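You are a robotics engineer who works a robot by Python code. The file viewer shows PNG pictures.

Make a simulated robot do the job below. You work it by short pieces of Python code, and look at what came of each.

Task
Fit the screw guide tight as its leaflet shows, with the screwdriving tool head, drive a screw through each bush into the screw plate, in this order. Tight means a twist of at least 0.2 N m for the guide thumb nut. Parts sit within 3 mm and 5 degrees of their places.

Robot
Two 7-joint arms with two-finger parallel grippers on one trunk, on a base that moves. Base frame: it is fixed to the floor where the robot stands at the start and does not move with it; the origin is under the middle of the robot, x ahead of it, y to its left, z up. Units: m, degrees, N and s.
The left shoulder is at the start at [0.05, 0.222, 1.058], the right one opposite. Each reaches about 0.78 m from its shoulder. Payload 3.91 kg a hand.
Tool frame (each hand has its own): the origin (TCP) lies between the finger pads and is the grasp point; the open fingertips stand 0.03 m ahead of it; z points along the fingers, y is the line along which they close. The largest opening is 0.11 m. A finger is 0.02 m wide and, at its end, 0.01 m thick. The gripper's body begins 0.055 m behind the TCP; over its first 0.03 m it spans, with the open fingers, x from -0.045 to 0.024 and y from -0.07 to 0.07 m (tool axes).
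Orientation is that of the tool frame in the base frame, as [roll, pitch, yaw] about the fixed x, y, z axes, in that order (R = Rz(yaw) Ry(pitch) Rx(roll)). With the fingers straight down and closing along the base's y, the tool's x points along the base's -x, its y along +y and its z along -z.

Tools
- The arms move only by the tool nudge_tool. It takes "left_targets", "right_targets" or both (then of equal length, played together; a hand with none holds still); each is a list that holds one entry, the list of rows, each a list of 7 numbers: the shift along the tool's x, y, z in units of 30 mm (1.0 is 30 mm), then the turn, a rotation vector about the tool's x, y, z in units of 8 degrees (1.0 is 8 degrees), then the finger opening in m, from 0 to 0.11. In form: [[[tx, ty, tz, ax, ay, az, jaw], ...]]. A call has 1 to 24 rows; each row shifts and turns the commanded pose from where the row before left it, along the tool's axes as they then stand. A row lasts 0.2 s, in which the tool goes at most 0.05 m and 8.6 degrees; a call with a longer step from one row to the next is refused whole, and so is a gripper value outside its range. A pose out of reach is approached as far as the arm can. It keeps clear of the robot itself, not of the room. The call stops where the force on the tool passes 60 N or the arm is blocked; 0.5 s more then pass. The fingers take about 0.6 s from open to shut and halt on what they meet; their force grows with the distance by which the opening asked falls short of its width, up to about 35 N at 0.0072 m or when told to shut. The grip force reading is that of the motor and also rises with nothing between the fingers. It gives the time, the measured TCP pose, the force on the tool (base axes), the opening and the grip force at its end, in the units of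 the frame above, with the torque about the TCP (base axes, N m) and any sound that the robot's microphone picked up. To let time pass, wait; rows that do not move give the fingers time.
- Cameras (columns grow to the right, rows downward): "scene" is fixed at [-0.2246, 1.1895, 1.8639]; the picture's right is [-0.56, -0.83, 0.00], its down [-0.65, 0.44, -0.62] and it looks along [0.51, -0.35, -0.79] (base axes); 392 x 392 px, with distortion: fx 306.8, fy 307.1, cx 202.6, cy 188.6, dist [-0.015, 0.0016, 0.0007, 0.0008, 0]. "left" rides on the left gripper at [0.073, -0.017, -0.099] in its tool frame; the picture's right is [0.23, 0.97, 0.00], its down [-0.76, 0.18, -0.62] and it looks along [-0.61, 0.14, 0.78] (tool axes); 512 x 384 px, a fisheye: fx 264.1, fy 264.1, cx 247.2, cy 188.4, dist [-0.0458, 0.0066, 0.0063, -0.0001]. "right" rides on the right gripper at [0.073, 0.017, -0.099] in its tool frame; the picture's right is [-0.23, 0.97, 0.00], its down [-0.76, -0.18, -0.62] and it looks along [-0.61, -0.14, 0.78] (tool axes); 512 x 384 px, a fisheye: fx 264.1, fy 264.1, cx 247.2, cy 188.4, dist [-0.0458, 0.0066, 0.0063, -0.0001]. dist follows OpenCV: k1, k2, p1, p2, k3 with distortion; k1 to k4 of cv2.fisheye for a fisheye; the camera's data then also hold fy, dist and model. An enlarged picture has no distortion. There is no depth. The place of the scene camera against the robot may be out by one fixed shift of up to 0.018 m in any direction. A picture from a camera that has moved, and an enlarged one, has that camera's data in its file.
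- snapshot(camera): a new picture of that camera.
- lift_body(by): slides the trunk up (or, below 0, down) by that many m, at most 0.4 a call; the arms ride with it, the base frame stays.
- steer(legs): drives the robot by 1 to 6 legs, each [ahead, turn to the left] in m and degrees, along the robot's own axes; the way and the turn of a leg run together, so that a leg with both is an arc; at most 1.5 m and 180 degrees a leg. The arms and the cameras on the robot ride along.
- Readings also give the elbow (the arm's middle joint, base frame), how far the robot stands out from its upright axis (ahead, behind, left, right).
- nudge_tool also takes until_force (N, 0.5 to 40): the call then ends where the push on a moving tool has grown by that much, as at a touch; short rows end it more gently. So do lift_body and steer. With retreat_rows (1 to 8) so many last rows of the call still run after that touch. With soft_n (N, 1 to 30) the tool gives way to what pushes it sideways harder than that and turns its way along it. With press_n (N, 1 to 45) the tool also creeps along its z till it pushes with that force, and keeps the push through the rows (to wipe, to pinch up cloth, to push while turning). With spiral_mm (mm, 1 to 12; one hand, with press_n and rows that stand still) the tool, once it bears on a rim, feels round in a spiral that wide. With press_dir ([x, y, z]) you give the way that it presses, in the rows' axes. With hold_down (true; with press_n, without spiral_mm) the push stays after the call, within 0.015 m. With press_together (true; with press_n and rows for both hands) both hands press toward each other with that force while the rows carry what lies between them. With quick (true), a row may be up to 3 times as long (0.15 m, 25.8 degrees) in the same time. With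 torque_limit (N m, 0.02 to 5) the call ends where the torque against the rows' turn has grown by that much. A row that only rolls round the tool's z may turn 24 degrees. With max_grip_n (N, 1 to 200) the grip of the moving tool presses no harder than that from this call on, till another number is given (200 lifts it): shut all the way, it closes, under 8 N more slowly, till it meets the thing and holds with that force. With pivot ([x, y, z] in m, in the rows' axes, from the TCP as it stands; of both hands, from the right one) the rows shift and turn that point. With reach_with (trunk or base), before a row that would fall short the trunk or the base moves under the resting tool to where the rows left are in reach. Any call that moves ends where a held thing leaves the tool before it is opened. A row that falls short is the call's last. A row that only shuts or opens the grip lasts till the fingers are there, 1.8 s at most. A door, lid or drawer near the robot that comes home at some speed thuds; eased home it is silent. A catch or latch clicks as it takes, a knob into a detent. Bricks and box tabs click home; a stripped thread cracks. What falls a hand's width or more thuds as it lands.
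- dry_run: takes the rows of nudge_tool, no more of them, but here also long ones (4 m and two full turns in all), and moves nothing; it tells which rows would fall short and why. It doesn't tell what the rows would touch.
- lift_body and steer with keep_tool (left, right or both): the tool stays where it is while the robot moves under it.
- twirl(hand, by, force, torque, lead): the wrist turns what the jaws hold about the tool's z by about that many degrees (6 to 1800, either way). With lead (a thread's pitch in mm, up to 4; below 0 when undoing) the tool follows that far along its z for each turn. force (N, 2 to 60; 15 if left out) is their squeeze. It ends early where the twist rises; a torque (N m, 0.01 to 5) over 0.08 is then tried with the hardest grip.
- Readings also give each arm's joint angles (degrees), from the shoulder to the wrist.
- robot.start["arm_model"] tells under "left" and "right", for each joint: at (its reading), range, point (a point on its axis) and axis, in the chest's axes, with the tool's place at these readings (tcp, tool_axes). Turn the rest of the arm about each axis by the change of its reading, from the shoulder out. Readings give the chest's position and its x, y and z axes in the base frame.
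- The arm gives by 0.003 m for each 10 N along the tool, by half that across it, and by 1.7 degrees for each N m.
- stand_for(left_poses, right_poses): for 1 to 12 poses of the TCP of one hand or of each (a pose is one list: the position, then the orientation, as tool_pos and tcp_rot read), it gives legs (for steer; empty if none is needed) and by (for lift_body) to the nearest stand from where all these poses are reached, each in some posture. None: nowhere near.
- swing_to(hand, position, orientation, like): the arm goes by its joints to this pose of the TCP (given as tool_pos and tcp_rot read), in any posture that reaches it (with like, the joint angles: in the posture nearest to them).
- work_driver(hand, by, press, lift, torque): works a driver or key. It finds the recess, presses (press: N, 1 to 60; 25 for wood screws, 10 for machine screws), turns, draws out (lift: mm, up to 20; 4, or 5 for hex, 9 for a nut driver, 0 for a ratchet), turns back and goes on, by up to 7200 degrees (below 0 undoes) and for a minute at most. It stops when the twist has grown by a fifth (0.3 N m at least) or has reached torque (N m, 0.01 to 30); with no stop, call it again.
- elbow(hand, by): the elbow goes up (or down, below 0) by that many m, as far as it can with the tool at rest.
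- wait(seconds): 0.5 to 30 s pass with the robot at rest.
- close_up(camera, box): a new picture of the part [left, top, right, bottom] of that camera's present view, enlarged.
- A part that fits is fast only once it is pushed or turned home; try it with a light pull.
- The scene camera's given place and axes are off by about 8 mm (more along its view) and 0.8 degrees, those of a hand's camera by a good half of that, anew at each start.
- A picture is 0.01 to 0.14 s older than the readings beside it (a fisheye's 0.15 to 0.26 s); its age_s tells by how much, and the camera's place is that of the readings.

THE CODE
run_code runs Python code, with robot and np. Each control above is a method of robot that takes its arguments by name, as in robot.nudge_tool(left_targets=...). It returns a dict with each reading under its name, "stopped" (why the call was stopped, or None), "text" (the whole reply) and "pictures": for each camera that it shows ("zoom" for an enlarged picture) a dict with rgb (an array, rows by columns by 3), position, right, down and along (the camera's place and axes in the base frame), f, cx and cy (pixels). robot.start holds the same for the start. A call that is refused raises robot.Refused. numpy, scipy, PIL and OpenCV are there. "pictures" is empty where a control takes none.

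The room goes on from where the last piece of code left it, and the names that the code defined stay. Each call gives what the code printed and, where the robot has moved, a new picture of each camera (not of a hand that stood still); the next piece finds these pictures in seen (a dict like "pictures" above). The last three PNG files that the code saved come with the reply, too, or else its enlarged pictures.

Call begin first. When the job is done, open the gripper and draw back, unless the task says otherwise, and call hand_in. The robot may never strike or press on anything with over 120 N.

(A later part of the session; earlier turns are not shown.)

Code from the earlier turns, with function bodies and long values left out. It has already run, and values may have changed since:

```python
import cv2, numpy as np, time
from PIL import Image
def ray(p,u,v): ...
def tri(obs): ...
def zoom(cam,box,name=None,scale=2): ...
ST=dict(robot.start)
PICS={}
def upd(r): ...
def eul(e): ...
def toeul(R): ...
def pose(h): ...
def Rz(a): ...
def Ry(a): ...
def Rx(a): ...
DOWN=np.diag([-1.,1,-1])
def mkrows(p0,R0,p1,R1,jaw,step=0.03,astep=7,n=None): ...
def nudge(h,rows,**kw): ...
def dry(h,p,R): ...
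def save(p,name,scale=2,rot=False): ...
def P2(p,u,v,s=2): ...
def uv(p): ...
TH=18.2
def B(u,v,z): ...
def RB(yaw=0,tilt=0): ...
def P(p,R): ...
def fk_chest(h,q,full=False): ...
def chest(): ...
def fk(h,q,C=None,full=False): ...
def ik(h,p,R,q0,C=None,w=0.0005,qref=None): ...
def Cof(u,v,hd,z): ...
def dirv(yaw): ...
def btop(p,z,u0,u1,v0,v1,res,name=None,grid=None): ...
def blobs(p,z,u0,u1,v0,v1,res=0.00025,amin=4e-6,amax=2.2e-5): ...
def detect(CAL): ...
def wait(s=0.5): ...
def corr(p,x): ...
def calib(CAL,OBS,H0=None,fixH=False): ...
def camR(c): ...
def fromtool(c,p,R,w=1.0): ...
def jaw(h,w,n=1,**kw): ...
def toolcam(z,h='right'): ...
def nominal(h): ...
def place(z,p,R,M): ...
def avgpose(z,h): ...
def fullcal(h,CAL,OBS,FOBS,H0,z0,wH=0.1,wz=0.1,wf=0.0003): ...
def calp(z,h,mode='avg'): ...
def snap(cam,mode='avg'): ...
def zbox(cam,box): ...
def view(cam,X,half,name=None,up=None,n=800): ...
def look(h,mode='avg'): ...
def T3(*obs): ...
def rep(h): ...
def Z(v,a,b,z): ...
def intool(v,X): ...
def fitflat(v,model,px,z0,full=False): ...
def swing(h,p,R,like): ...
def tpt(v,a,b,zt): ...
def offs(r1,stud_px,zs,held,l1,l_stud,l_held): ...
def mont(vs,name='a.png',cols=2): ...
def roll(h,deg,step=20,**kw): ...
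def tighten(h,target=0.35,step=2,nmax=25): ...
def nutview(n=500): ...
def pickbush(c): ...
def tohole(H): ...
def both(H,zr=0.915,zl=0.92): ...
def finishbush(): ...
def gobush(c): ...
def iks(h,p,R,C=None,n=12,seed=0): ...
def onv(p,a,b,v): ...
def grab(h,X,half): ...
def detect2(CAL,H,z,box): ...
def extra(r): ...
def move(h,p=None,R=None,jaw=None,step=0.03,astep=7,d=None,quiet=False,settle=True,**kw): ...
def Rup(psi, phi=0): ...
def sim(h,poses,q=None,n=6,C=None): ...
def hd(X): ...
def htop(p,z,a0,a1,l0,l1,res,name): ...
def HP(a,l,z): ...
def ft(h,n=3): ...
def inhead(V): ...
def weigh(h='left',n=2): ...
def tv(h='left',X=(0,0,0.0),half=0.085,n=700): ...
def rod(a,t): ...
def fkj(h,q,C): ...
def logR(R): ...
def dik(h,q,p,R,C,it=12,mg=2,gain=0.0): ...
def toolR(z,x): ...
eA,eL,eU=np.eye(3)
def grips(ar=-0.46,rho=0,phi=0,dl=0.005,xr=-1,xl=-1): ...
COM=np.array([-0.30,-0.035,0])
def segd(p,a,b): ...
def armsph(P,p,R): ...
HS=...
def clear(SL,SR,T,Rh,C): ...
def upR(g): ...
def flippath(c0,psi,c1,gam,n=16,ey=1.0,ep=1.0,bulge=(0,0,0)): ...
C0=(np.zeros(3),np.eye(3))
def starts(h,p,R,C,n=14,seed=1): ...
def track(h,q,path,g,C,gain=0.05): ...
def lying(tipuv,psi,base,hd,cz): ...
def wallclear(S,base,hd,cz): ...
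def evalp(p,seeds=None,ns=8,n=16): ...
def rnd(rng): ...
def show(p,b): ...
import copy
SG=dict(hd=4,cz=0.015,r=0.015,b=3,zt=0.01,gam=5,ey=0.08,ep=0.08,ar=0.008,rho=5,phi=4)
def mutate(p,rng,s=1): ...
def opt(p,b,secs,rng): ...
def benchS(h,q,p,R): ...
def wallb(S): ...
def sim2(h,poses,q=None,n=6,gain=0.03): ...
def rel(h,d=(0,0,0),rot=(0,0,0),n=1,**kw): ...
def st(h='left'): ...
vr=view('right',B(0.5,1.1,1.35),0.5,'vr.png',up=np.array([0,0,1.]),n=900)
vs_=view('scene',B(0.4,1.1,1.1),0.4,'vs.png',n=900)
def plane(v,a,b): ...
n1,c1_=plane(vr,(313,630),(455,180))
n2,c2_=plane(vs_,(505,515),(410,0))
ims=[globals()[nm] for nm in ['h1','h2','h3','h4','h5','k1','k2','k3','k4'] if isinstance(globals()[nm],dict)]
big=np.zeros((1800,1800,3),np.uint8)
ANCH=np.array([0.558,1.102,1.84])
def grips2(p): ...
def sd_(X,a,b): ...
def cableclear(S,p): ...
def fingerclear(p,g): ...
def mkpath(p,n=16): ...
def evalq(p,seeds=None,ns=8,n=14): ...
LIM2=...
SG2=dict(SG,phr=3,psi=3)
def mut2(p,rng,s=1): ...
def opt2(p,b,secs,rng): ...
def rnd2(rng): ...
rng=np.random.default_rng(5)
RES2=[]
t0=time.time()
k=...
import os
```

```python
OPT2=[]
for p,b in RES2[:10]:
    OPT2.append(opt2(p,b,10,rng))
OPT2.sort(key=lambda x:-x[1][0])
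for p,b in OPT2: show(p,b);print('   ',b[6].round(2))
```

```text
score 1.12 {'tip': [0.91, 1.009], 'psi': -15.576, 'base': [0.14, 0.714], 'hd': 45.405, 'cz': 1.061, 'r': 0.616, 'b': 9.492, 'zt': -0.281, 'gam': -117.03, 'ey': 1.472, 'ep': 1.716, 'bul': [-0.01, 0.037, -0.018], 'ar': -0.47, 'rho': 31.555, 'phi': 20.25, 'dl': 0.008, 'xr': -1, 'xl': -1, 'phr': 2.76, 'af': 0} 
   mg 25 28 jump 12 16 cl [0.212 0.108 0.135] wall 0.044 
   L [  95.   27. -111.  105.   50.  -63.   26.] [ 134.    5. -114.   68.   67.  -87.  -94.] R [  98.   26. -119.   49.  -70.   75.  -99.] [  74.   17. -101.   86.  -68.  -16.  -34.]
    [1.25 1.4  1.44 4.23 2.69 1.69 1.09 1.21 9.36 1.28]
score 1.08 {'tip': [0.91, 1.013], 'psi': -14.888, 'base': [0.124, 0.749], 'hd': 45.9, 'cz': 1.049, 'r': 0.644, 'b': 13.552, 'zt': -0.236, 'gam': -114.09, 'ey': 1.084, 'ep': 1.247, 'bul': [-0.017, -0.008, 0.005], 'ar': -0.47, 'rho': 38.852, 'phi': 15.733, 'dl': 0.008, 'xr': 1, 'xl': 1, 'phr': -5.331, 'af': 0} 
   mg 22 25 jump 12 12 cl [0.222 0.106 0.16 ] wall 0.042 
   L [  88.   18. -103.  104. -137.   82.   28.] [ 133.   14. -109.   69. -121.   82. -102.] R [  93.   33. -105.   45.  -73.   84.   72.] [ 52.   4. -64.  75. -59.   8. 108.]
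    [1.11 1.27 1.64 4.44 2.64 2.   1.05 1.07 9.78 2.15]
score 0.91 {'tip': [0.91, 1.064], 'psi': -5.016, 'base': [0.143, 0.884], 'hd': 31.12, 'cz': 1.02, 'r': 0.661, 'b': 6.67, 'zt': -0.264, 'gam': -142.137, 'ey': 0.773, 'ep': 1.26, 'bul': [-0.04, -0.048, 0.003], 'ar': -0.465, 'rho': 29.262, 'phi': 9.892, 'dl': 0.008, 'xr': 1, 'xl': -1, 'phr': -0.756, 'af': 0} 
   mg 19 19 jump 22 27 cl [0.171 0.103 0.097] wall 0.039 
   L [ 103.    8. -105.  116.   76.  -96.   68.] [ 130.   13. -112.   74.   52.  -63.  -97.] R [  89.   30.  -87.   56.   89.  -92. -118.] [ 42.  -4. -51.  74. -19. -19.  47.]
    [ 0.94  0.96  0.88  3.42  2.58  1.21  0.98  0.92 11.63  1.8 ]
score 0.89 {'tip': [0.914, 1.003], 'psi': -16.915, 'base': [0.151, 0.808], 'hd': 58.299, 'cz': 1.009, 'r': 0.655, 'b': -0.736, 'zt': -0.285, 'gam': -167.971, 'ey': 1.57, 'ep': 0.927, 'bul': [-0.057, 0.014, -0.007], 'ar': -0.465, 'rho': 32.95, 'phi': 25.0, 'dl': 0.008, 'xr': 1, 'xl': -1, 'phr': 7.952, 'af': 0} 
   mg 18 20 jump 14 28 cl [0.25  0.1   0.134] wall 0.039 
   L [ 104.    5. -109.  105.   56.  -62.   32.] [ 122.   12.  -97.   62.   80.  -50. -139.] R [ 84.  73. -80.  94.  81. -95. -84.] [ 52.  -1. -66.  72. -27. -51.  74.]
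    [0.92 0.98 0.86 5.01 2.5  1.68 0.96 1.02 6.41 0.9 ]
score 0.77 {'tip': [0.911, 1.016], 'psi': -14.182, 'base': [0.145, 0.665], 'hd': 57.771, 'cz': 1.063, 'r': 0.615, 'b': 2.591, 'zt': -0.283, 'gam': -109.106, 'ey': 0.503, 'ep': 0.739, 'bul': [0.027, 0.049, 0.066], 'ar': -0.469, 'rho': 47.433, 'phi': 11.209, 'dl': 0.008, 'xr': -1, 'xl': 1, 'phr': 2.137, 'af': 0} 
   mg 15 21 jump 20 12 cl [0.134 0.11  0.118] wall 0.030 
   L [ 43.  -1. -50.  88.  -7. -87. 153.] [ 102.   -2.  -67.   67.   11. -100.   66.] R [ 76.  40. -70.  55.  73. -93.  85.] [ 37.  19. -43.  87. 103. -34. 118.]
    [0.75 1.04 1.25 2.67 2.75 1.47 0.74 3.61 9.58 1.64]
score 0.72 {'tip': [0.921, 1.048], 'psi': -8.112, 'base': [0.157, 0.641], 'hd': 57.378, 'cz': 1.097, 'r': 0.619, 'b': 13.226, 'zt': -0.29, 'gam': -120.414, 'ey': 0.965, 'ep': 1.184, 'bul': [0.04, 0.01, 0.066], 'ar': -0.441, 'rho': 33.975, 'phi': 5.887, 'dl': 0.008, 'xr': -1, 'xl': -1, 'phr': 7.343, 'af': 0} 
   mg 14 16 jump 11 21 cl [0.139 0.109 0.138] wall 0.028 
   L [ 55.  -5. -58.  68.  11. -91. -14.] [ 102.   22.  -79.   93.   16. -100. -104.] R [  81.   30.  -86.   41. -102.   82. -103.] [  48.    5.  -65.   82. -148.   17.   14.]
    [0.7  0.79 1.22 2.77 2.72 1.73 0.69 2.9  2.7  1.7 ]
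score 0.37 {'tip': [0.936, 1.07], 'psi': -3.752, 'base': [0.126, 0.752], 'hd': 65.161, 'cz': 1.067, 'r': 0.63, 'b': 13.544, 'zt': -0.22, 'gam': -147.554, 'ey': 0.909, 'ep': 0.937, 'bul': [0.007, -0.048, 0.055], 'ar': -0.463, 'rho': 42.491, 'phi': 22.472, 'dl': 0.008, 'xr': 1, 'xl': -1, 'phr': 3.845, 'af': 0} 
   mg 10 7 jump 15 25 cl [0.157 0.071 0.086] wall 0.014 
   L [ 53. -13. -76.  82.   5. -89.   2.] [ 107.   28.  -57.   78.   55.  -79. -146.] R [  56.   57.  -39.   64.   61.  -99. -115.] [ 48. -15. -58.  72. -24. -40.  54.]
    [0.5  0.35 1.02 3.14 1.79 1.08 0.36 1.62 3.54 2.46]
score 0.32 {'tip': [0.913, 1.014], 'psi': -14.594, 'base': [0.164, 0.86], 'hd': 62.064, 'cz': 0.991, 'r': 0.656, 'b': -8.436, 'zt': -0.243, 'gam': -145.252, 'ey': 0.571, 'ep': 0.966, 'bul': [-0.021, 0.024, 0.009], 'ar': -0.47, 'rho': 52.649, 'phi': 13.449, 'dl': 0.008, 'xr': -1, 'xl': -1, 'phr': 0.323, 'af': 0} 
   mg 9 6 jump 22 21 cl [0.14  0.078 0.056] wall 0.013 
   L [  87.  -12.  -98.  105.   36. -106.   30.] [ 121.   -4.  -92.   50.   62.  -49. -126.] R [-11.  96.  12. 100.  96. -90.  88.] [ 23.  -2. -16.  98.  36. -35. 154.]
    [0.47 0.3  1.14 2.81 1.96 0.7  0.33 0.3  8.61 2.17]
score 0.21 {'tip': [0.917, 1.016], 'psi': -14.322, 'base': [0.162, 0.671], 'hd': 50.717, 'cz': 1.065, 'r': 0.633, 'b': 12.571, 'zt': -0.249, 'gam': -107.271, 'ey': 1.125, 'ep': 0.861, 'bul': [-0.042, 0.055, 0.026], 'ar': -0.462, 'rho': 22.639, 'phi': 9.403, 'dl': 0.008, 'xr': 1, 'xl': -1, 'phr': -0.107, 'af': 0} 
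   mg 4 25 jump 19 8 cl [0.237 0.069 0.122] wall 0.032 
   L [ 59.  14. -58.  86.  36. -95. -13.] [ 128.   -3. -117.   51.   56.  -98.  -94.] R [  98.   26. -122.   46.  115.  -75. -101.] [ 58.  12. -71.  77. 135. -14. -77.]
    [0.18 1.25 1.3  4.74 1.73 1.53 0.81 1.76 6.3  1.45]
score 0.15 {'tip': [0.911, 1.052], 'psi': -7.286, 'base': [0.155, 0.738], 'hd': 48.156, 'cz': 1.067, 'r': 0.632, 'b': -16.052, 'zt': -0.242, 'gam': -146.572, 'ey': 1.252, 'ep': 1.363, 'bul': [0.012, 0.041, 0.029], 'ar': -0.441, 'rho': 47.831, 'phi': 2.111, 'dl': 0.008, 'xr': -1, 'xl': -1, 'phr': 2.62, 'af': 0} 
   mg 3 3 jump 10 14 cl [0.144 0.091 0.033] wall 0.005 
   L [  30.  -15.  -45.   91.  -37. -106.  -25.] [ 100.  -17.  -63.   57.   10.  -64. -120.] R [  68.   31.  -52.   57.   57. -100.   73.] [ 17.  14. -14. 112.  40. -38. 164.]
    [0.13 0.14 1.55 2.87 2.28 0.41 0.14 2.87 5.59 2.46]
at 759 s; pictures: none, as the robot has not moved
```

```python
LIM2.update(phr=(13,20),psi=(-12,2))
TIPR=(0.91,1.0)
def mut2(p,rng,s=1):
    q=copy.deepcopy(p)
    for k in SG2:
        if rng.random()<0.4: q[k]=q[k]+s*SG2[k]*rng.normal()
        q[k]=float(np.clip(q[k],*LIM2[k]))
    tu=float(np.clip(p['tip'][0]+s*0.006*rng.normal(),*TIPR))
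    q['tip']=(tu,1.095+0.135*np.sin(np.radians(q['psi'])))
    q['base']=(float(np.clip(p['base'][0]+s*0.008*rng.normal(),0.08,0.165)),float(np.clip(p['base'][1]+s*0.015*rng.normal(),0.6,0.98)))
    q['bul']=tuple(np.clip(np.array(p['bul'])+s*0.01*rng.normal(size=3),-0.1,0.1));return q
def rnd2(rng):
    u=rng.uniform;p=rnd(rng);p.update(tip=(u(0.91,0.97),1.09),psi=u(-12,0),base=(0.165,u(0.65,0.9)),hd=u(30,65),cz=u(1.0,1.1),r=u(0.615,0.66),b=u(-5,20),zt=u(-0.29,-0.2),gam=u(-150,-90),phr=15,af=0,rho=u(0,45),xr=-1,phi=u(0,25))
    return mut2(p,rng,0.01)
RES3=[];t0=time.time();k=0
while time.time()-t0<60:
    p=rnd2(rng);b=evalq(p,None,5);k+=1
    if b: RES3.append((p,b))
RES3.sort(key=lambda x:-x[1][0]);print(k,len(RES3))
OPT3=[opt2(p,b,12,rng) for p,b in RES3[:10]]
OPT3.sort(key=lambda x:-x[1][0])
for p,b in OPT3: show(p,b);print('   ',b[6].round(2))
```

```text
590 82
score 1.37 {'tip': [0.91, 1.072], 'psi': -9.67, 'base': [0.165, 0.637], 'hd': 68.199, 'cz': 1.086, 'r': 0.619, 'b': 14.137, 'zt': -0.252, 'gam': -111.617, 'ey': 0.889, 'ep': 1.312, 'bul': [-0.024, 0.057, -0.0], 'ar': -0.47, 'rho': 34.37, 'phi': 24.844, 'dl': 0.008, 'xr': -1, 'xl': 1, 'phr': 16.715, 'af': 0} 
   mg 27 32 jump 12 12 cl [0.14  0.102 0.138] wall 0.053 
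   L [  89.    6. -112.   75. -125.   43.    6.] [ 138.   10. -116.   66. -105.   87. -100.] R [  93.   45. -110.   63.  -97.   77.  -82.] [  74.   11.  -86.   84. -120.   16.   15.]
    [ 1.36  1.6   1.65  2.8   2.55  1.72  1.33  2.05 11.08  1.54]
score 1.24 {'tip': [0.91, 1.068], 'psi': -11.698, 'base': [0.161, 0.688], 'hd': 67.668, 'cz': 1.006, 'r': 0.615, 'b': 15.159, 'zt': -0.239, 'gam': -116.32, 'ey': 1.359, 'ep': 1.032, 'bul': [-0.002, 0.016, -0.003], 'ar': -0.47, 'rho': 30.833, 'phi': 25.0, 'dl': 0.008, 'xr': -1, 'xl': -1, 'phr': 19.823, 'af': 0} 
   mg 24 25 jump 13 17 cl [0.183 0.102 0.13 ] wall 0.048 
   L [ 109.    3. -120.   84.   76.  -39.    8.] [ 143.   10. -120.   67.   79.  -84. -102.] R [ 101.   56. -105.   80. -102.   90.  -77.] [  77.    8.  -86.   85. -135.   24.   34.]
    [ 1.22  1.23  1.38  3.66  2.55  1.62  1.21  1.7  10.65  1.94]
score 1.23 {'tip': [0.911, 1.074], 'psi': -9.033, 'base': [0.16, 0.713], 'hd': 59.993, 'cz': 1.071, 'r': 0.625, 'b': 14.673, 'zt': -0.288, 'gam': -103.183, 'ey': 1.148, 'ep': 1.771, 'bul': [0.009, 0.021, 0.036], 'ar': -0.464, 'rho': 34.144, 'phi': 24.204, 'dl': 0.008, 'xr': -1, 'xl': 1, 'phr': 13.598, 'af': 0} 
   mg 24 26 jump 13 12 cl [0.138 0.103 0.138] wall 0.048 
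   L [  95.   12. -114.   96. -133.   57.   29.] [ 135.    6. -121.   65. -106.   90.  -91.] R [  95.   47. -109.   72.   84.  -78.   95.] [ 63.  10. -77.  76. 107. -20. 134.]
    [1.21 1.28 1.59 2.75 2.57 1.72 1.2  1.38 9.65 1.71]
score 1.16 {'tip': [0.91, 1.091], 'psi': -1.637, 'base': [0.155, 0.882], 'hd': 26.42, 'cz': 1.042, 'r': 0.628, 'b': 9.554, 'zt': -0.243, 'gam': -123.482, 'ey': 0.756, 'ep': 1.411, 'bul': [0.025, 0.059, -0.037], 'ar': -0.425, 'rho': 21.531, 'phi': 8.405, 'dl': 0.008, 'xr': -1, 'xl': -1, 'phr': 19.642, 'af': 0} 
   mg 23 25 jump 22 17 cl [0.113 0.105 0.101] wall 0.045 
   L [ 108.   12. -114.  112.   83.  -82.   69.] [ 134.    1. -123.   70.   60.  -86.  -84.] R [  91.   25.  -98.   70. -106.   78. -104.] [  68.   12.  -75.   88. -139.   32.   29.]
    [1.16 1.23 1.13 2.25 2.64 1.26 1.13 1.79 1.89 1.41]
score 1.13 {'tip': [0.91, 1.069], 'psi': -11.295, 'base': [0.165, 0.704], 'hd': 67.529, 'cz': 1.012, 'r': 0.617, 'b': 17.79, 'zt': -0.274, 'gam': -112.876, 'ey': 0.5, 'ep': 1.149, 'bul': [0.012, 0.013, 0.004], 'ar': -0.47, 'rho': 32.759, 'phi': 20.982, 'dl': 0.008, 'xr': -1, 'xl': -1, 'phr': 14.505, 'af': 0} 
   mg 22 24 jump 22 17 cl [0.188 0.107 0.186] wall 0.044 
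   L [ 89.   7. -95.  87.  55. -65.   4.] [ 133.   21. -107.   81.   60.  -93.  -96.] R [ 107.   58. -115.   81.  -94.   84.  -79.] [  69.    4.  -86.   80. -140.   15.   31.]
    [ 1.12  1.18  1.16  3.75  2.67  2.32  1.1   1.84 10.95  1.57]
score 1.08 {'tip': [0.91, 1.081], 'psi': -6.009, 'base': [0.124, 0.674], 'hd': 59.158, 'cz': 1.037, 'r': 0.656, 'b': 16.232, 'zt': -0.252, 'gam': -106.129, 'ey': 1.618, 'ep': 1.045, 'bul': [0.015, 0.1, -0.01], 'ar': -0.47, 'rho': 36.774, 'phi': 25.0, 'dl': 0.008, 'xr': -1, 'xl': -1, 'phr': 14.183, 'af': 0} 
   mg 22 22 jump 14 9 cl [0.195 0.102 0.142] wall 0.042 
   L [ 100.    8. -115.   90.   52.  -56.   28.] [ 135.    9. -118.   57.   74.  -84. -105.] R [ 86.  36. -84.  49.  71. -87.  78.] [ 59.  -0. -61.  68.  85. -31. 145.]
    [ 1.08  1.09  1.53  3.9   2.55  1.78  1.05  1.72 11.63  1.3 ]
score 1.06 {'tip': [0.911, 1.074], 'psi': -8.802, 'base': [0.155, 0.723], 'hd': 65.942, 'cz': 1.004, 'r': 0.628, 'b': 11.202, 'zt': -0.264, 'gam': -118.128, 'ey': 1.266, 'ep': 1.397, 'bul': [0.023, 0.011, -0.009], 'ar': -0.47, 'rho': 31.032, 'phi': 14.695, 'dl': 0.008, 'xr': -1, 'xl': -1, 'phr': 13.0, 'af': 0} 
   mg 21 21 jump 11 23 cl [0.181 0.107 0.155] wall 0.042 
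   L [ 89.   2. -91.  86.  56. -79.   9.] [ 129.   10. -106.   70.   54.  -90.  -96.] R [  96.   61.  -95.   81. -100.   91.  -86.] [  64.   12.  -78.   85. -138.   18.   23.]
    [ 1.03  1.06  1.08  3.61  2.68  1.93  1.05  1.33 11.81  1.79]
score 1.01 {'tip': [0.913, 1.079], 'psi': -6.855, 'base': [0.158, 0.915], 'hd': 28.156, 'cz': 1.04, 'r': 0.633, 'b': 10.436, 'zt': -0.28, 'gam': -113.901, 'ey': 1.144, 'ep': 1.438, 'bul': [0.058, -0.014, -0.02], 'ar': -0.468, 'rho': 33.75, 'phi': 6.617, 'dl': 0.008, 'xr': -1, 'xl': 1, 'phr': 14.337, 'af': 0} 
   mg 20 21 jump 16 21 cl [0.1   0.107 0.084] wall 0.039 
   L [ 111.    3. -117.  118.  -98.   89.   75.] [ 137.    3. -127.   74. -119.   81.  -82.] R [ 108.   27. -126.   75.   99.  -66.   80.] [  86.   13. -109.   82.  122.    6.  148.]
    [ 0.99  1.07  1.21  2.    2.67  1.05  0.98  0.99 11.81  1.12]
score 0.93 {'tip': [0.929, 1.067], 'psi': -12.0, 'base': [0.135, 0.75], 'hd': 41.598, 'cz': 1.024, 'r': 0.644, 'b': 12.194, 'zt': -0.234, 'gam': -113.117, 'ey': 0.5, 'ep': 0.965, 'bul': [0.008, 0.009, -0.023], 'ar': -0.47, 'rho': 33.841, 'phi': 17.295, 'dl': 0.008, 'xr': -1, 'xl': 1, 'phr': 14.552, 'af': 0} 
   mg 18 18 jump 26 23 cl [0.125 0.077 0.158] wall 0.036 
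   L [  66.   26.  -70.  105. -146.   95.    8.] [ 124.    8.  -94.   58. -133.   92. -108.] R [  86.   16.  -80.   38. -113.   89. -105.] [  58.    6.  -59.   80. -114.   32.  -14.]
    [0.91 0.91 0.93 2.51 1.93 1.98 0.9  0.9  6.27 1.21]
score 0.68 {'tip': [0.91, 1.07], 'psi': -10.611, 'base': [0.148, 0.656], 'hd': 55.084, 'cz': 1.006, 'r': 0.624, 'b': 9.32, 'zt': -0.255, 'gam': -131.064, 'ey': 1.348, 'ep': 1.092, 'bul': [0.007, -0.078, -0.033], 'ar': -0.465, 'rho': 41.711, 'phi': 19.969, 'dl': 0.008, 'xr': -1, 'xl': -1, 'phr': 13.0, 'af': 0} 
   mg 18 13 jump 10 26 cl [0.177 0.091 0.166] wall 0.031 
   L [ 59.  15. -58.  93.  21. -86. -16.] [ 111.   19.  -71.   79.   41.  -87. -121.] R [ 103.   20. -129.   39.  -68.   77. -100.] [ 108.   -3. -134.   88.  -19.  -36.  -33.]
    [0.9  0.65 0.97 3.54 2.27 2.07 0.77 2.17 9.8  1.08]
at 759 s; pictures: none, as the robot has not moved
```

```python
for i in range(5):
    F,M=ft('left',1);print(uv(pose('left')[0]),uv(F).round(1))
    if F[2]>-2.5: break
    rel('left',(0,0,-0.002))
p,R=pose('left')
sim2('left',[(p+B(-0.004,0,0.06),R),(p+B(0.04,-0.03,0.09),R),(p+B(0.05,-0.10,0.12),Rz(-10)@R),(p+B(0.05,-0.2,0.16),Rz(-25)@R),(p+B(0.05,-0.3,0.2),Rz(-40)@R)])
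st('left')
```

```text
[0.6251 1.0794 0.8417] [ -2.7  -0.5 -15.7]
[0.625  1.0794 0.8414] [ -1.    0.5 -12.1]
[0.625  1.0794 0.8414] [-0.3  1.8 -5.8]
[0.625  1.0793 0.8414] [-1.3  3.6 -0.4]
[ -59.   24.   89.  115.   69. -112.    9.] elbow [0.351 1.098 0.99 ] wall 0.034 err 0.0002
[ -62.   35.   89.  113.   74. -113.   18.] elbow [0.403 1.109 1.015] wall 0.040 err 0.0003
[ -64.   43.   89.  119.   81. -113.   25.] elbow [0.442 1.11  1.035] wall 0.035 err 0.0052
[ -64.   59.   88.  125.   91. -113.   33.] elbow [0.517 1.09  1.065] wall 0.025 err 0.0129
[ -64.   81.   89.  122.  100. -113.   39.] elbow [0.6   1.033 1.112] wall 0.041 err 0.0119
[0.625  1.0793 0.8414] [ 0.9 -0.2 -0. ] F [-2.1  3.8 -0.9] M [-0.1  -0.39  0.26] w 0.1018 el [0.344 1.086 0.972] [ -57   21   80  112   62 -104    6]
at 763 s; pictures: scene
```

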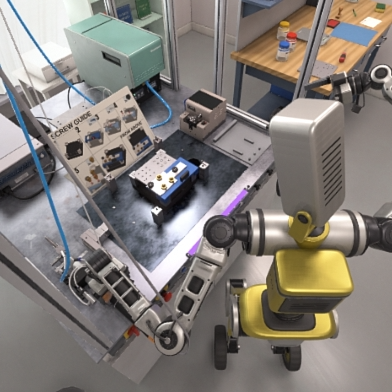

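```python
rel('left',(0,-0.001,0));
jaw('left',0.11,2);st('left')
rel('left',(-0.004,0,0));st('left')
move('left',d=(0,0,0.055),step=0.01,until_force=5);st('left')
p,R=pose('left')
R1=Rz(TH)@Ry(-8)@Rz(-TH)@R
sim2('left',[(p+B(0.03,0,0.035),R1)])
```

```text
[0.6251 1.0796 0.8417] [ 0.8 -0.4  0. ] F [-1.2  0.2  1. ] M [-0.04 -0.04  0.01] w 0.1102 el [0.343 1.086 0.971] [ -57   20   80  112   62 -103    6]
[0.6211 1.0773 0.8386] [0.1 0.2 0.1] F [-0.6  0.3  1. ] M [-0.03 -0.05 -0.03] w 0.1102 el [0.339 1.086 0.971] [ -57   20   79  113   62 -103    6]
left t 767.7 uvz [0.6199 1.0775 0.8916] ypr [ 0.2  0.3 -0. ] F [ 0.1 -0.2 -0.1] M [-0.02  0.03  0.03] w 0.1102 gf 0.1 q [ -60   23   88  116   68 -111    8]
[0.6199 1.0775 0.8916] [ 0.2  0.3 -0. ] F [-0.4  0.  -0.9] M [-0.02  0.03  0.03] w 0.1102 el [0.347 1.093 0.988] [ -60   23   88  116   68 -111    8]
[ -58.   26.   93.  115.   69. -109.    9.] elbow [0.365 1.099 0.991] wall 0.036 err 0.0001
at 768 s; pictures: scene, left
```

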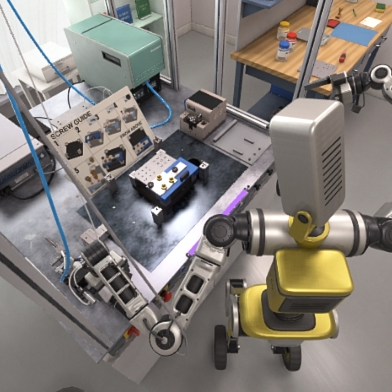

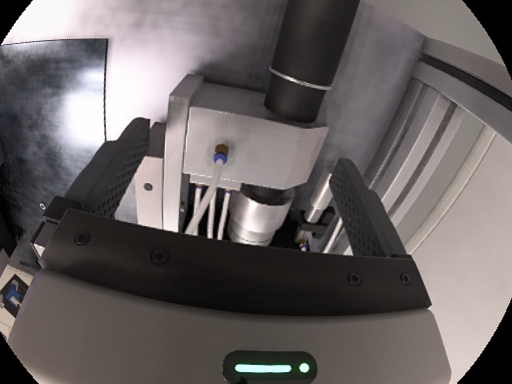

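```python
def bs():
    x,y,h=ST['robot x, y, heading'];b=uv(np.array([x,y,0]));print('base',b[:2],'hd %.1f'%((h-TH+180)%360-180),'chest z',ST['chest position'][2],'elL',uv(ST['left_elbow']).round(3),'elR',uv(ST['right_elbow']).round(3),'L',uv(pose('left')[0]).round(3),'R',uv(pose('right')[0]).round(3));return b[:2],(h-TH+180)%360-180
def steer(legs,**kw):
    r=upd(robot.steer(legs=[[float(a),float(b)] for a,b in legs],**kw));ex=extra(r)
    if r['stopped'] or ex: print('NOTE',r['stopped'],[e[:250] for e in ex])
    bs();return r
def lift(by,**kw):
    r=upd(robot.lift_body(by=float(by),**kw));ex=extra(r)
    if r['stopped'] or ex: print('NOTE',r['stopped'],[e[:250] for e in ex])
    return r
move('left',p+B(0.03,0,0.04),R1,step=0.015,until_force=5);bs()
steer([[0,-10]],until_force=6)
```

```text
left t 770.7 uvz [0.6493 1.0792 0.9326] ypr [ 0.2 -7.9 -0.2] F [ 0.3 -0.  -0.2] M [ 0.02  0.   -0.01] w 0.1102 gf 0.1 q [ -59   26   95  115   70 -110    8]
base [0.1709 0.7372] hd -53.0 chest z 1.1249 elL [0.367 1.102 0.992] elR [-0.014  0.296  1.254] L [0.649 1.079 0.933] R [0.394 0.286 1.248]
NOTE stopped in leg 1: the force on the tool changed by as much as was asked; the commanded pose now lies on the row's line, as far along as the tool got ["stopped in leg 1: the force on the tool changed by as much as was asked; the commanded pose now lies on the row's line, as far along as the tool got"]
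base [0.1718 0.7399] hd -62.1 chest z 1.1249 elL [0.418 1.066 0.992] elR [-0.081  0.332  1.252] L [0.696 1.    0.934] R [0.319 0.257 1.249]
at 774 s; pictures: scene, right, left
```

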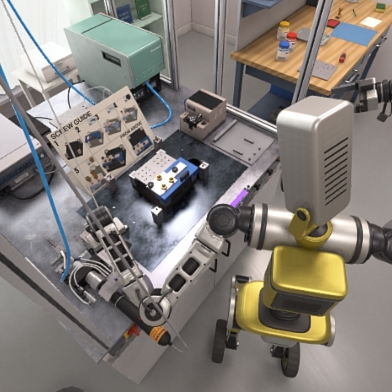

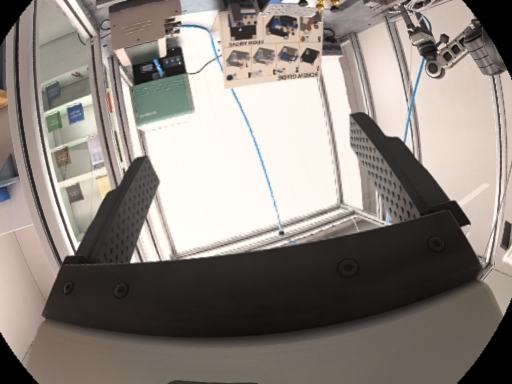

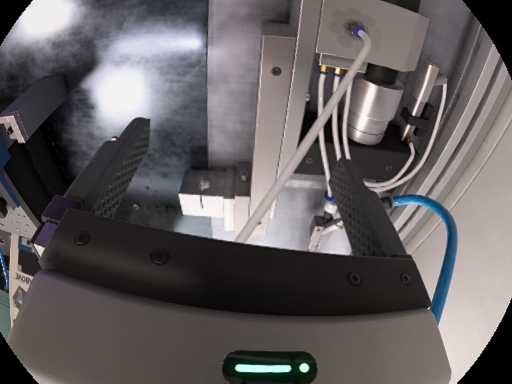

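```python
wait(0.5);st('left');st('right')
snap('scene');snap('left','tool')
v1=view('scene',B(0.7,1.02,1.05),0.28,'v1.png',n=900)
save(PICS['left'],'l.png',2)
```

```text
[0.6962 1.0004 0.9343] [-8.8 -8.3 -0.6] F [-0.4  1.3  1.8] M [-0.13 -0.08 -0.02] w 0.1102 el [0.418 1.066 0.992] [ -59   26   95  115   70 -110    8]
[0.3189 0.2573 1.2486] [ 21.5 -65.2   0.1] F [-0.8  0.2  0.2] M [-0.04  0.03 -0.03] w 0.1098 el [-0.081  0.332  1.252] [-55 136  75  80 164 -61 -56]
at 774 s; pictures: scene, v1.png, l.png
```

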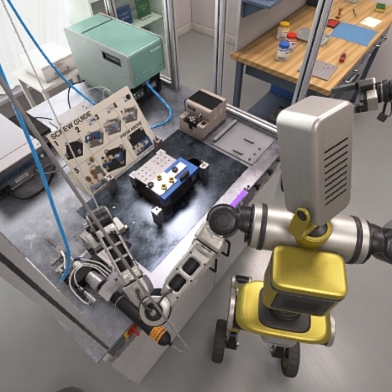

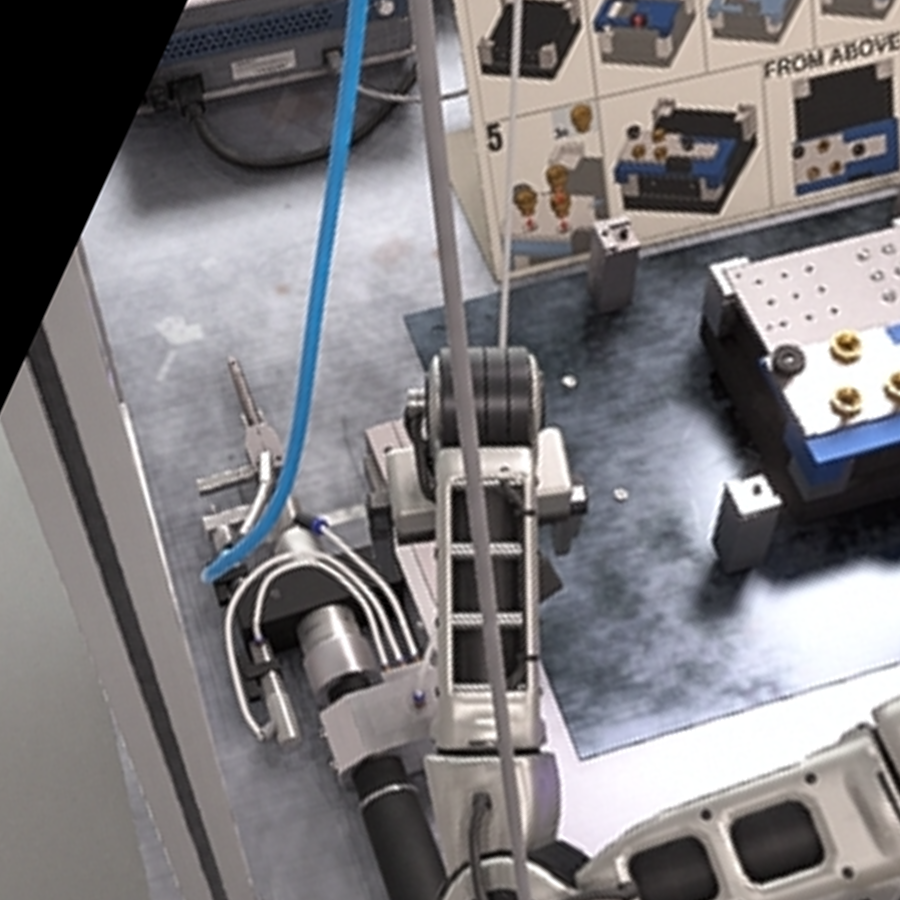

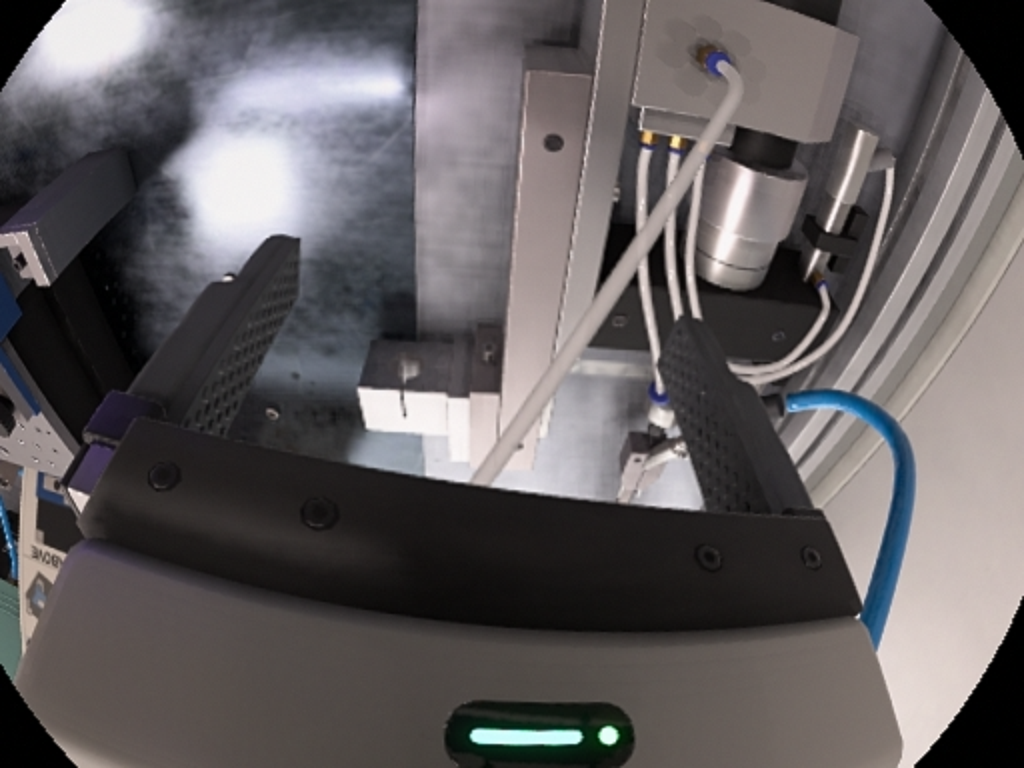

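```python
def simworld(h,steps,q=None,gain=0.03,n=5):
    # steps: (base uv, hd, cz, tcp uvz, R in bench axes)
    q=np.array(ST[h+'_joint angles'],float) if q is None else np.array(q,float)
    for b,hd_,cz,X,Rb in steps:
        C=(np.array([*b,cz]),Rz(hd_))
        q,e,P=dik(h,q,np.array(X,float),Rb,C,it=40,gain=gain)
        S=armsph(P,np.array(X,float),Rb)
        print(q.round(0),'el',P[3].round(3),'wr',P[5].round(3),'wall %.3f err %.4f'%(wallb(S),e))
    return q
b0=(0.172,0.74)
Rb=lambda yaw,tilt,roll=0:Rz(yaw)@Rx(roll)@Ry(-tilt)@DOWN
simworld('left',[(b0,-62,1.125,(0.696,1.0,0.934),Rb(-9,8)),(b0,-62,1.125,(0.65,1.05,0.934),Rb(-5,8)),(b0,-62,1.125,(0.60,1.05,0.92),Rb(-5,5)),(b0,-62,1.125,(0.60,1.0,0.92),Rb(-5,5)),(b0,-66,1.125,(0.60,0.96,0.92),Rb(-5,5)),(b0,-70,1.125,(0.61,0.92,0.92),Rb(-5,5))]);print()
simworld('left',[(b0,-62,1.125,(0.696,1.0,0.934),Rb(-9,8)),(b0,-62,1.125,(0.68,1.04,0.97),Rb(-9,15,20)),(b0,-62,1.125,(0.68,1.06,1.0),Rb(-9,20,45)),(b0,-62,1.125,(0.66,1.06,1.0),Rb(-9,20,65)),(b0,-70,1.125,(0.68,0.96,1.0),Rb(-9,20,65))])
```

```text
[ -59.   26.   95.  116.   70. -110.    9.] el [0.419 1.066 0.993] wr [0.67  1.004 1.122] wall 0.085 err 0.0000
[ -61.   16.  101.  116.   71. -110.    2.] el [0.367 1.066 0.991] wr [0.624 1.052 1.122] wall 0.064 err 0.0001
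[ -61.    8.  101.  123.   71. -112.   -0.] el [0.323 1.055 0.985] wr [0.583 1.051 1.109] wall 0.064 err 0.0000
[ -61.    9.   97.  131.   73. -112.   11.] el [0.329 1.056 0.985] wr [0.583 1.001 1.109] wall 0.114 err 0.0000
[ -60.    6.   97.  136.   73. -113.   16.] el [0.337 1.039 0.98 ] wr [0.583 0.961 1.109] wall 0.151 err 0.0003
[ -60.    6.   96.  138.   73. -113.   22.] el [0.357 1.027 0.981] wr [0.593 0.922 1.109] wall 0.154 err 0.0003

[ -59.   26.   95.  116.   70. -110.    9.] el [0.419 1.066 0.993] wr [0.67  1.004 1.122] wall 0.085 err 0.0000
[ -59.   21.  100.  127.   53. -111.    1.] el [0.391 1.065 0.987] wr [0.621 0.986 1.142] wall 0.102 err 0.0002
[ -60.   17.   94.  137.   28. -107.   -6.] el [0.373 1.064 0.987] wr [0.596 0.945 1.126] wall 0.116 err 0.0000
[ -60.   15.   79.  137.   -0. -102.   -8.] el [0.365 1.06  0.981] wr [0.603 0.923 1.07 ] wall 0.125 err 0.0387
[ -25.   16.   74.  137.  -33. -110.  -35.] el [0.454 0.912 0.869] wr [0.638 0.811 1.067] wall 0.218 err 0.0514
at 774 s; pictures: none, as the robot has not moved
```

```python
move('left',B(0.65,1.05,0.934),Rz(TH)@Rb(-5,8),step=0.015,until_force=5);st('left')
move('left',B(0.603,1.05,0.925),Rz(TH)@Rb(-5,5),step=0.015,until_force=5);st('left')
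snap('left','tool');save(PICS['left'],'l.png',2)
```

```text
left t 778.0 uvz [0.6504 1.0484 0.9352] ypr [-5.  -7.4  0.1] F [-0.1  0.   0.2] M [-0.02 -0.02 -0.01] w 0.1102 gf 0.1 q [ -61   17  101  116   71 -111    2]
[0.6504 1.0484 0.9352] [-5.  -7.4  0.1] F [ 0.2 -0.6  0.2] M [-0.02 -0.02 -0.01] w 0.1102 el [0.367 1.064 0.995] [ -61   17  101  116   71 -111    2]
NOTE ['the left forearm leant on something, up to 9 N'] F [ 0.9  0.1 -0.1] pos [0.6037 1.0503 0.9249]
left t 781.1 uvz [0.6042 1.0502 0.9245] ypr [-5.2 -5.3  0.4] F [-0.4  0.2  0.5] M [-0.    0.02  0.  ] w 0.1102 gf 0.1 q [ -61    8  101  122   72 -112    0]
[0.6042 1.0502 0.9245] [-5.2 -5.3  0.4] F [ 0.5  0.3 -0.1] M [-0.    0.02  0.  ] w 0.1102 el [0.327 1.055 0.988] [ -61    8  101  122   72 -112    0]
at 781 s; pictures: scene, left, l.png
```

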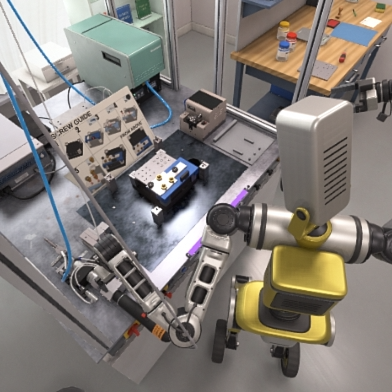

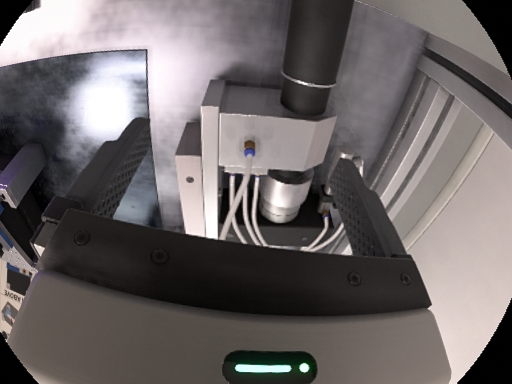

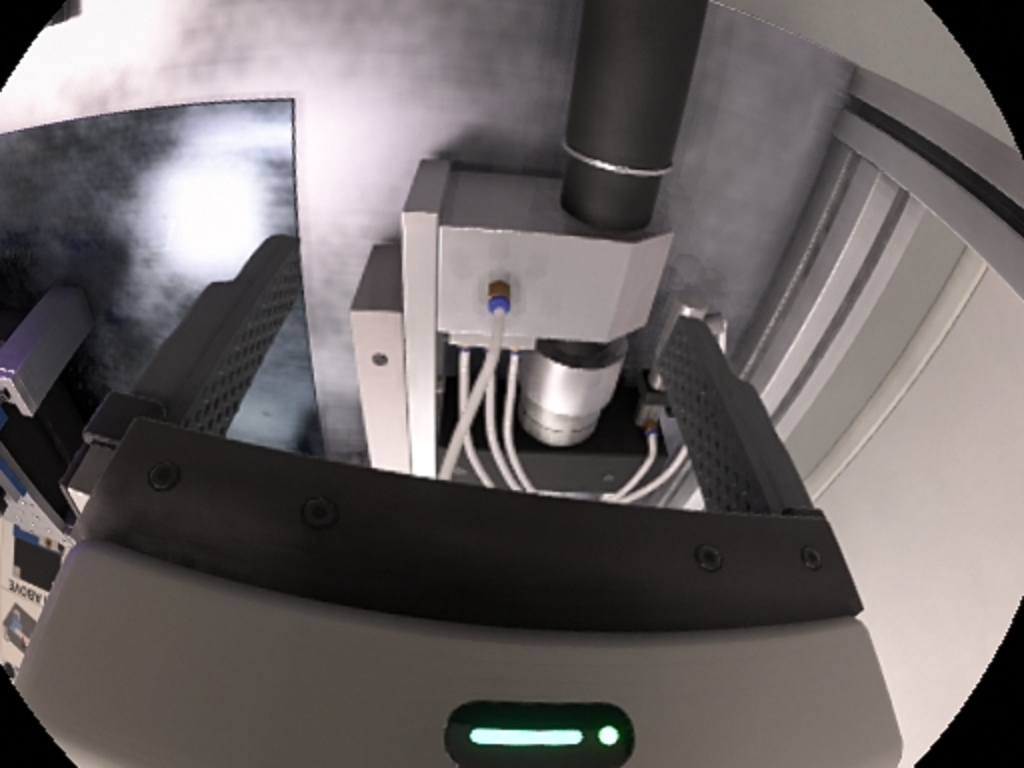

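```python
snap('scene');va=view('scene',B(0.33,1.06,0.95),0.17,None,n=700)
move('left',B(0.608,0.995,0.925),Rz(TH)@Rb(-5,5),step=0.015,until_force=5);st('left')
snap('scene');vb=view('scene',B(0.33,1.06,0.95),0.17,None,n=700)
Image.fromarray(np.hstack([va['rgb'],vb['rgb']])).save('v1.png')
```

```text
NOTE ['the left forearm leant on something, up to 9 N'] F [ 0.3 -0.7 -0.2] pos [0.6079 0.9952 0.9228]
left t 784.3 uvz [0.6076 0.9953 0.9227] ypr [-5.2 -5.  -0.1] F [ 0.5 -0.  -0.3] M [ 0.   -0.03 -0.01] w 0.1102 gf 0.1 q [ -59   11   97  130   72 -114   11]
[0.6076 0.9953 0.9227] [-5.2 -5.  -0.1] F [0.7 0.3 0.3] M [ 0.   -0.03 -0.01] w 0.1102 el [0.344 1.053 0.977] [ -59   11   97  130   72 -114   11]
at 784 s; pictures: scene, left, v1.png
```

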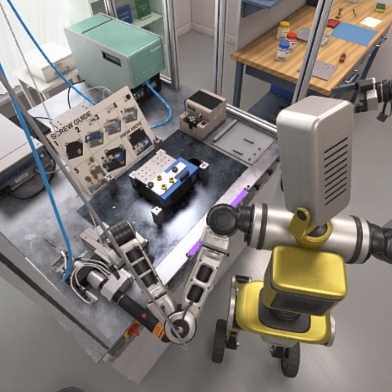

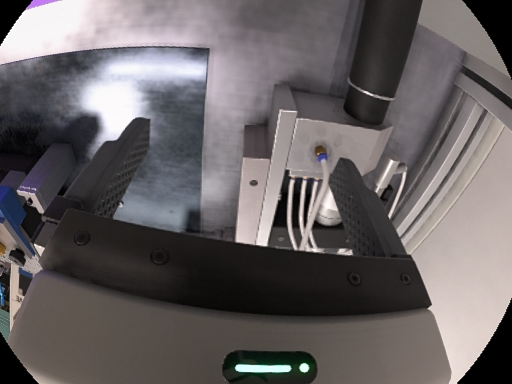

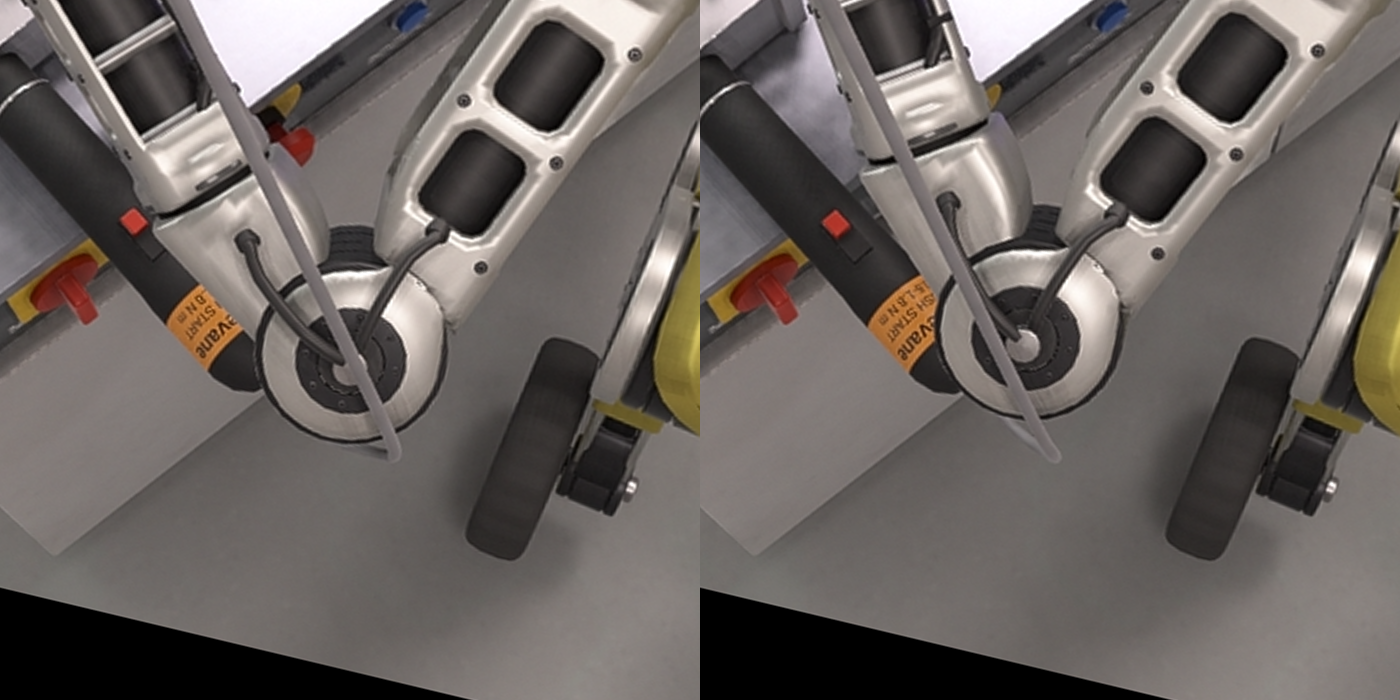

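```python
move('left',B(0.605,0.975,0.922),Rz(TH)@Rb(-5,7),step=0.015,until_force=4,quiet=True);st('left')
steer([[0,-7]],until_force=5);wait();st('left')
snap('left','tool');save(PICS['left'],'l.png',2)
```

```text
[0.605  0.9756 0.924 ] [-4.8 -6.7 -0.3] F [ 1.1  1.1 -0.5] M [-0.01 -0.01  0.  ] w 0.1102 el [0.341 1.049 0.972] [ -57   10   96  134   72 -114   15]
base [0.1709 0.7391] hd -68.7 chest z 1.1236 elL [0.376 1.028 0.973] elR [-0.129  0.366  1.252] L [0.631 0.921 0.924] R [0.26  0.242 1.249]
[0.6308 0.9213 0.9237] [-11.4  -6.8  -0.3] F [0.6 0.3 0.6] M [ 0.03  0.01 -0.01] w 0.1102 el [0.375 1.025 0.973] [ -57   10   97  135   72 -114   15]
at 788 s; pictures: scene, right, left, l.png
```

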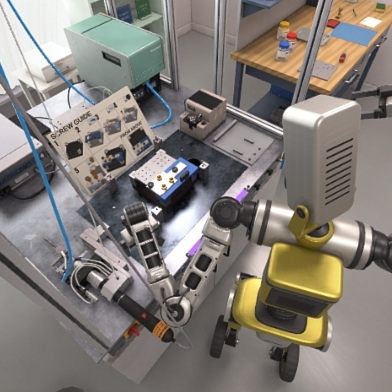

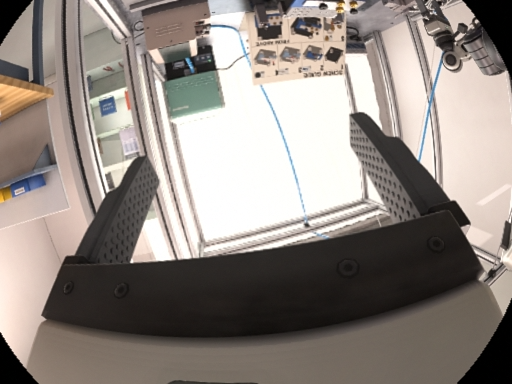

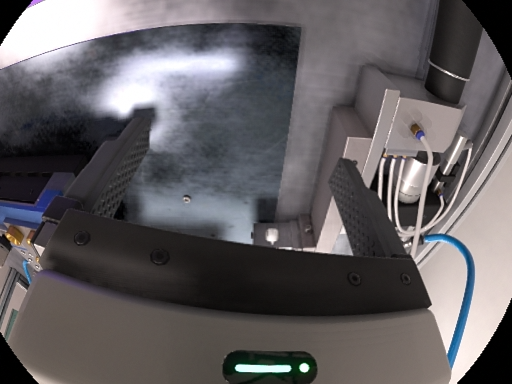

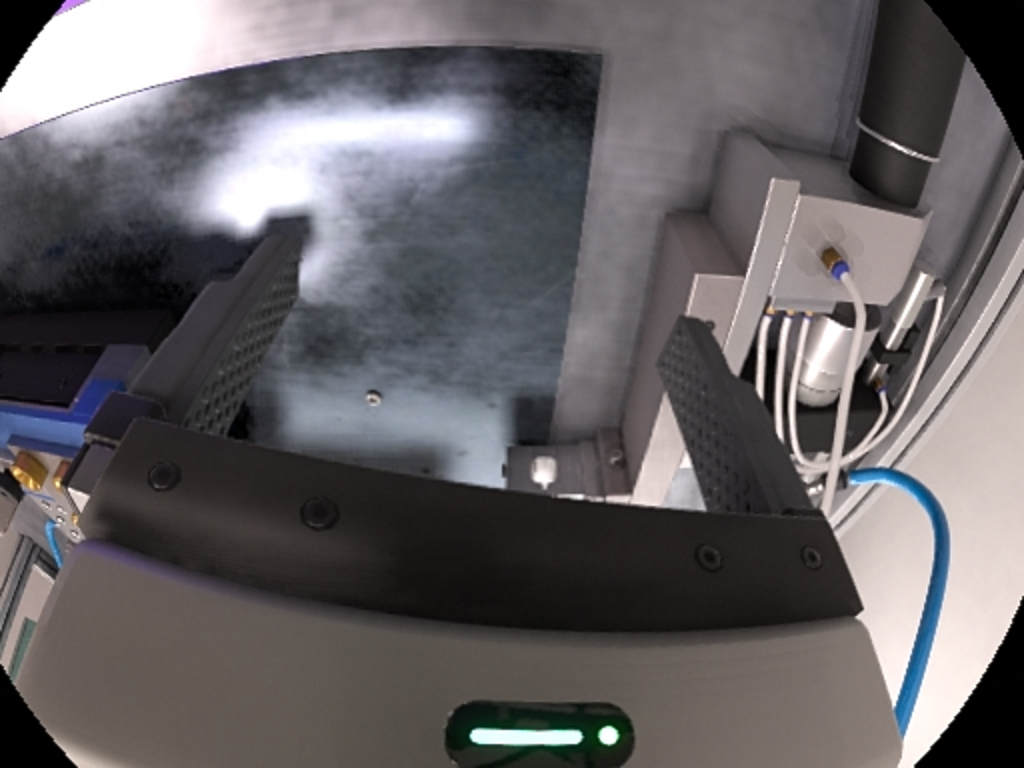

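```python
steer([[0,-4]],until_force=5)
lift(0.10,until_force=5);bs()
steer([[0,-24]],until_force=6)
```

```text
base [0.1714 0.7328] hd -73.1 chest z 1.1236 elL [0.396 1.01  0.97 ] elR [-0.151  0.388  1.251] L [0.641 0.889 0.925] R [0.226 0.238 1.248]
base [0.1715 0.7328] hd -73.1 chest z 1.2223 elL [0.399 1.012 1.069] elR [-0.155  0.388  1.35 ] L [0.642 0.889 1.023] R [0.226 0.237 1.349]
base [0.1715 0.7361] hd -97.3 chest z 1.2223 elL [0.492 0.892 1.07 ] elR [-0.268  0.554  1.352] L [0.663 0.681 1.024] R [0.012 0.259 1.348]
at 800 s; pictures: scene, right, left
```

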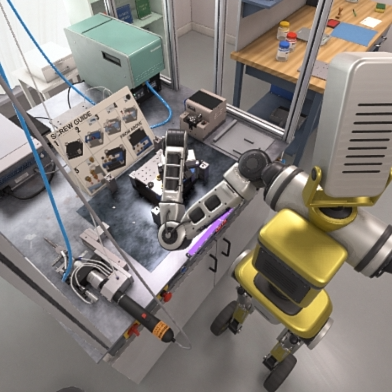

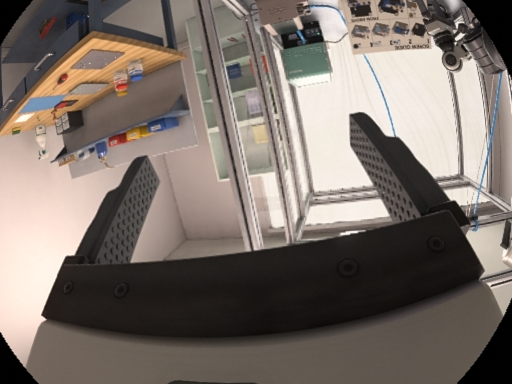

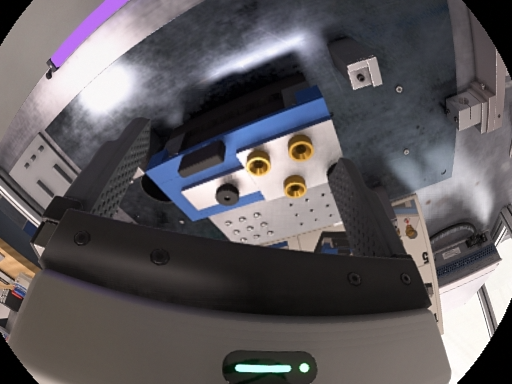

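```python
steer([[0,-83]],until_force=8)
wait();snap('right','tool');save(PICS['right'],'r.png',2,2) if False else None
```

```text
base [0.1707 0.7379] hd -179.0 chest z 1.2223 elL [0.375 0.446 1.063] elR [-0.076  1.146  1.353] L [0.189 0.245 1.025] R [-0.324  0.824  1.349]
at 812 s; pictures: scene, right, left
```

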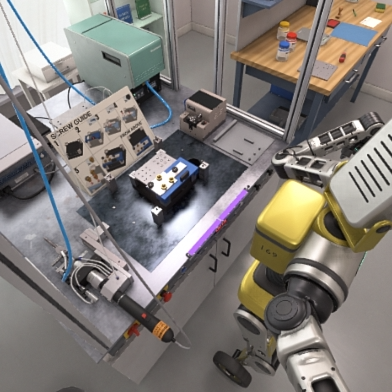

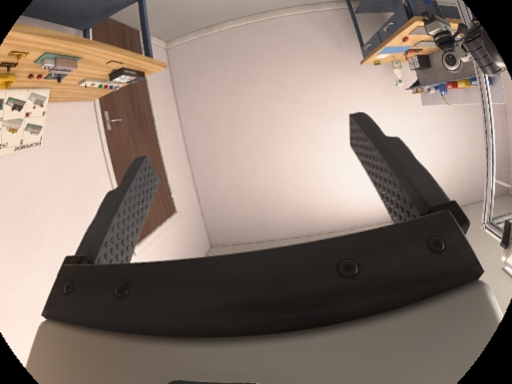

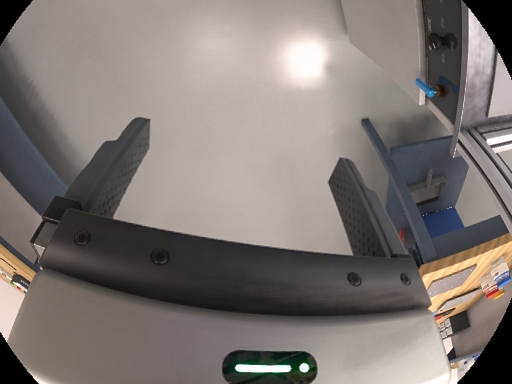

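```python
snap('left','tool');snap('right','tool')
va=view('right',B(-1.0,-0.3,0.8),0.9,'va.png',up=np.array([0,0,1.]),n=900)
vb=view('left',B(-0.9,0.1,0.4),0.8,'vb.png',up=np.array([0,0,1.]),n=900)
```

```text
at 812 s; pictures: va.png, vb.png
```

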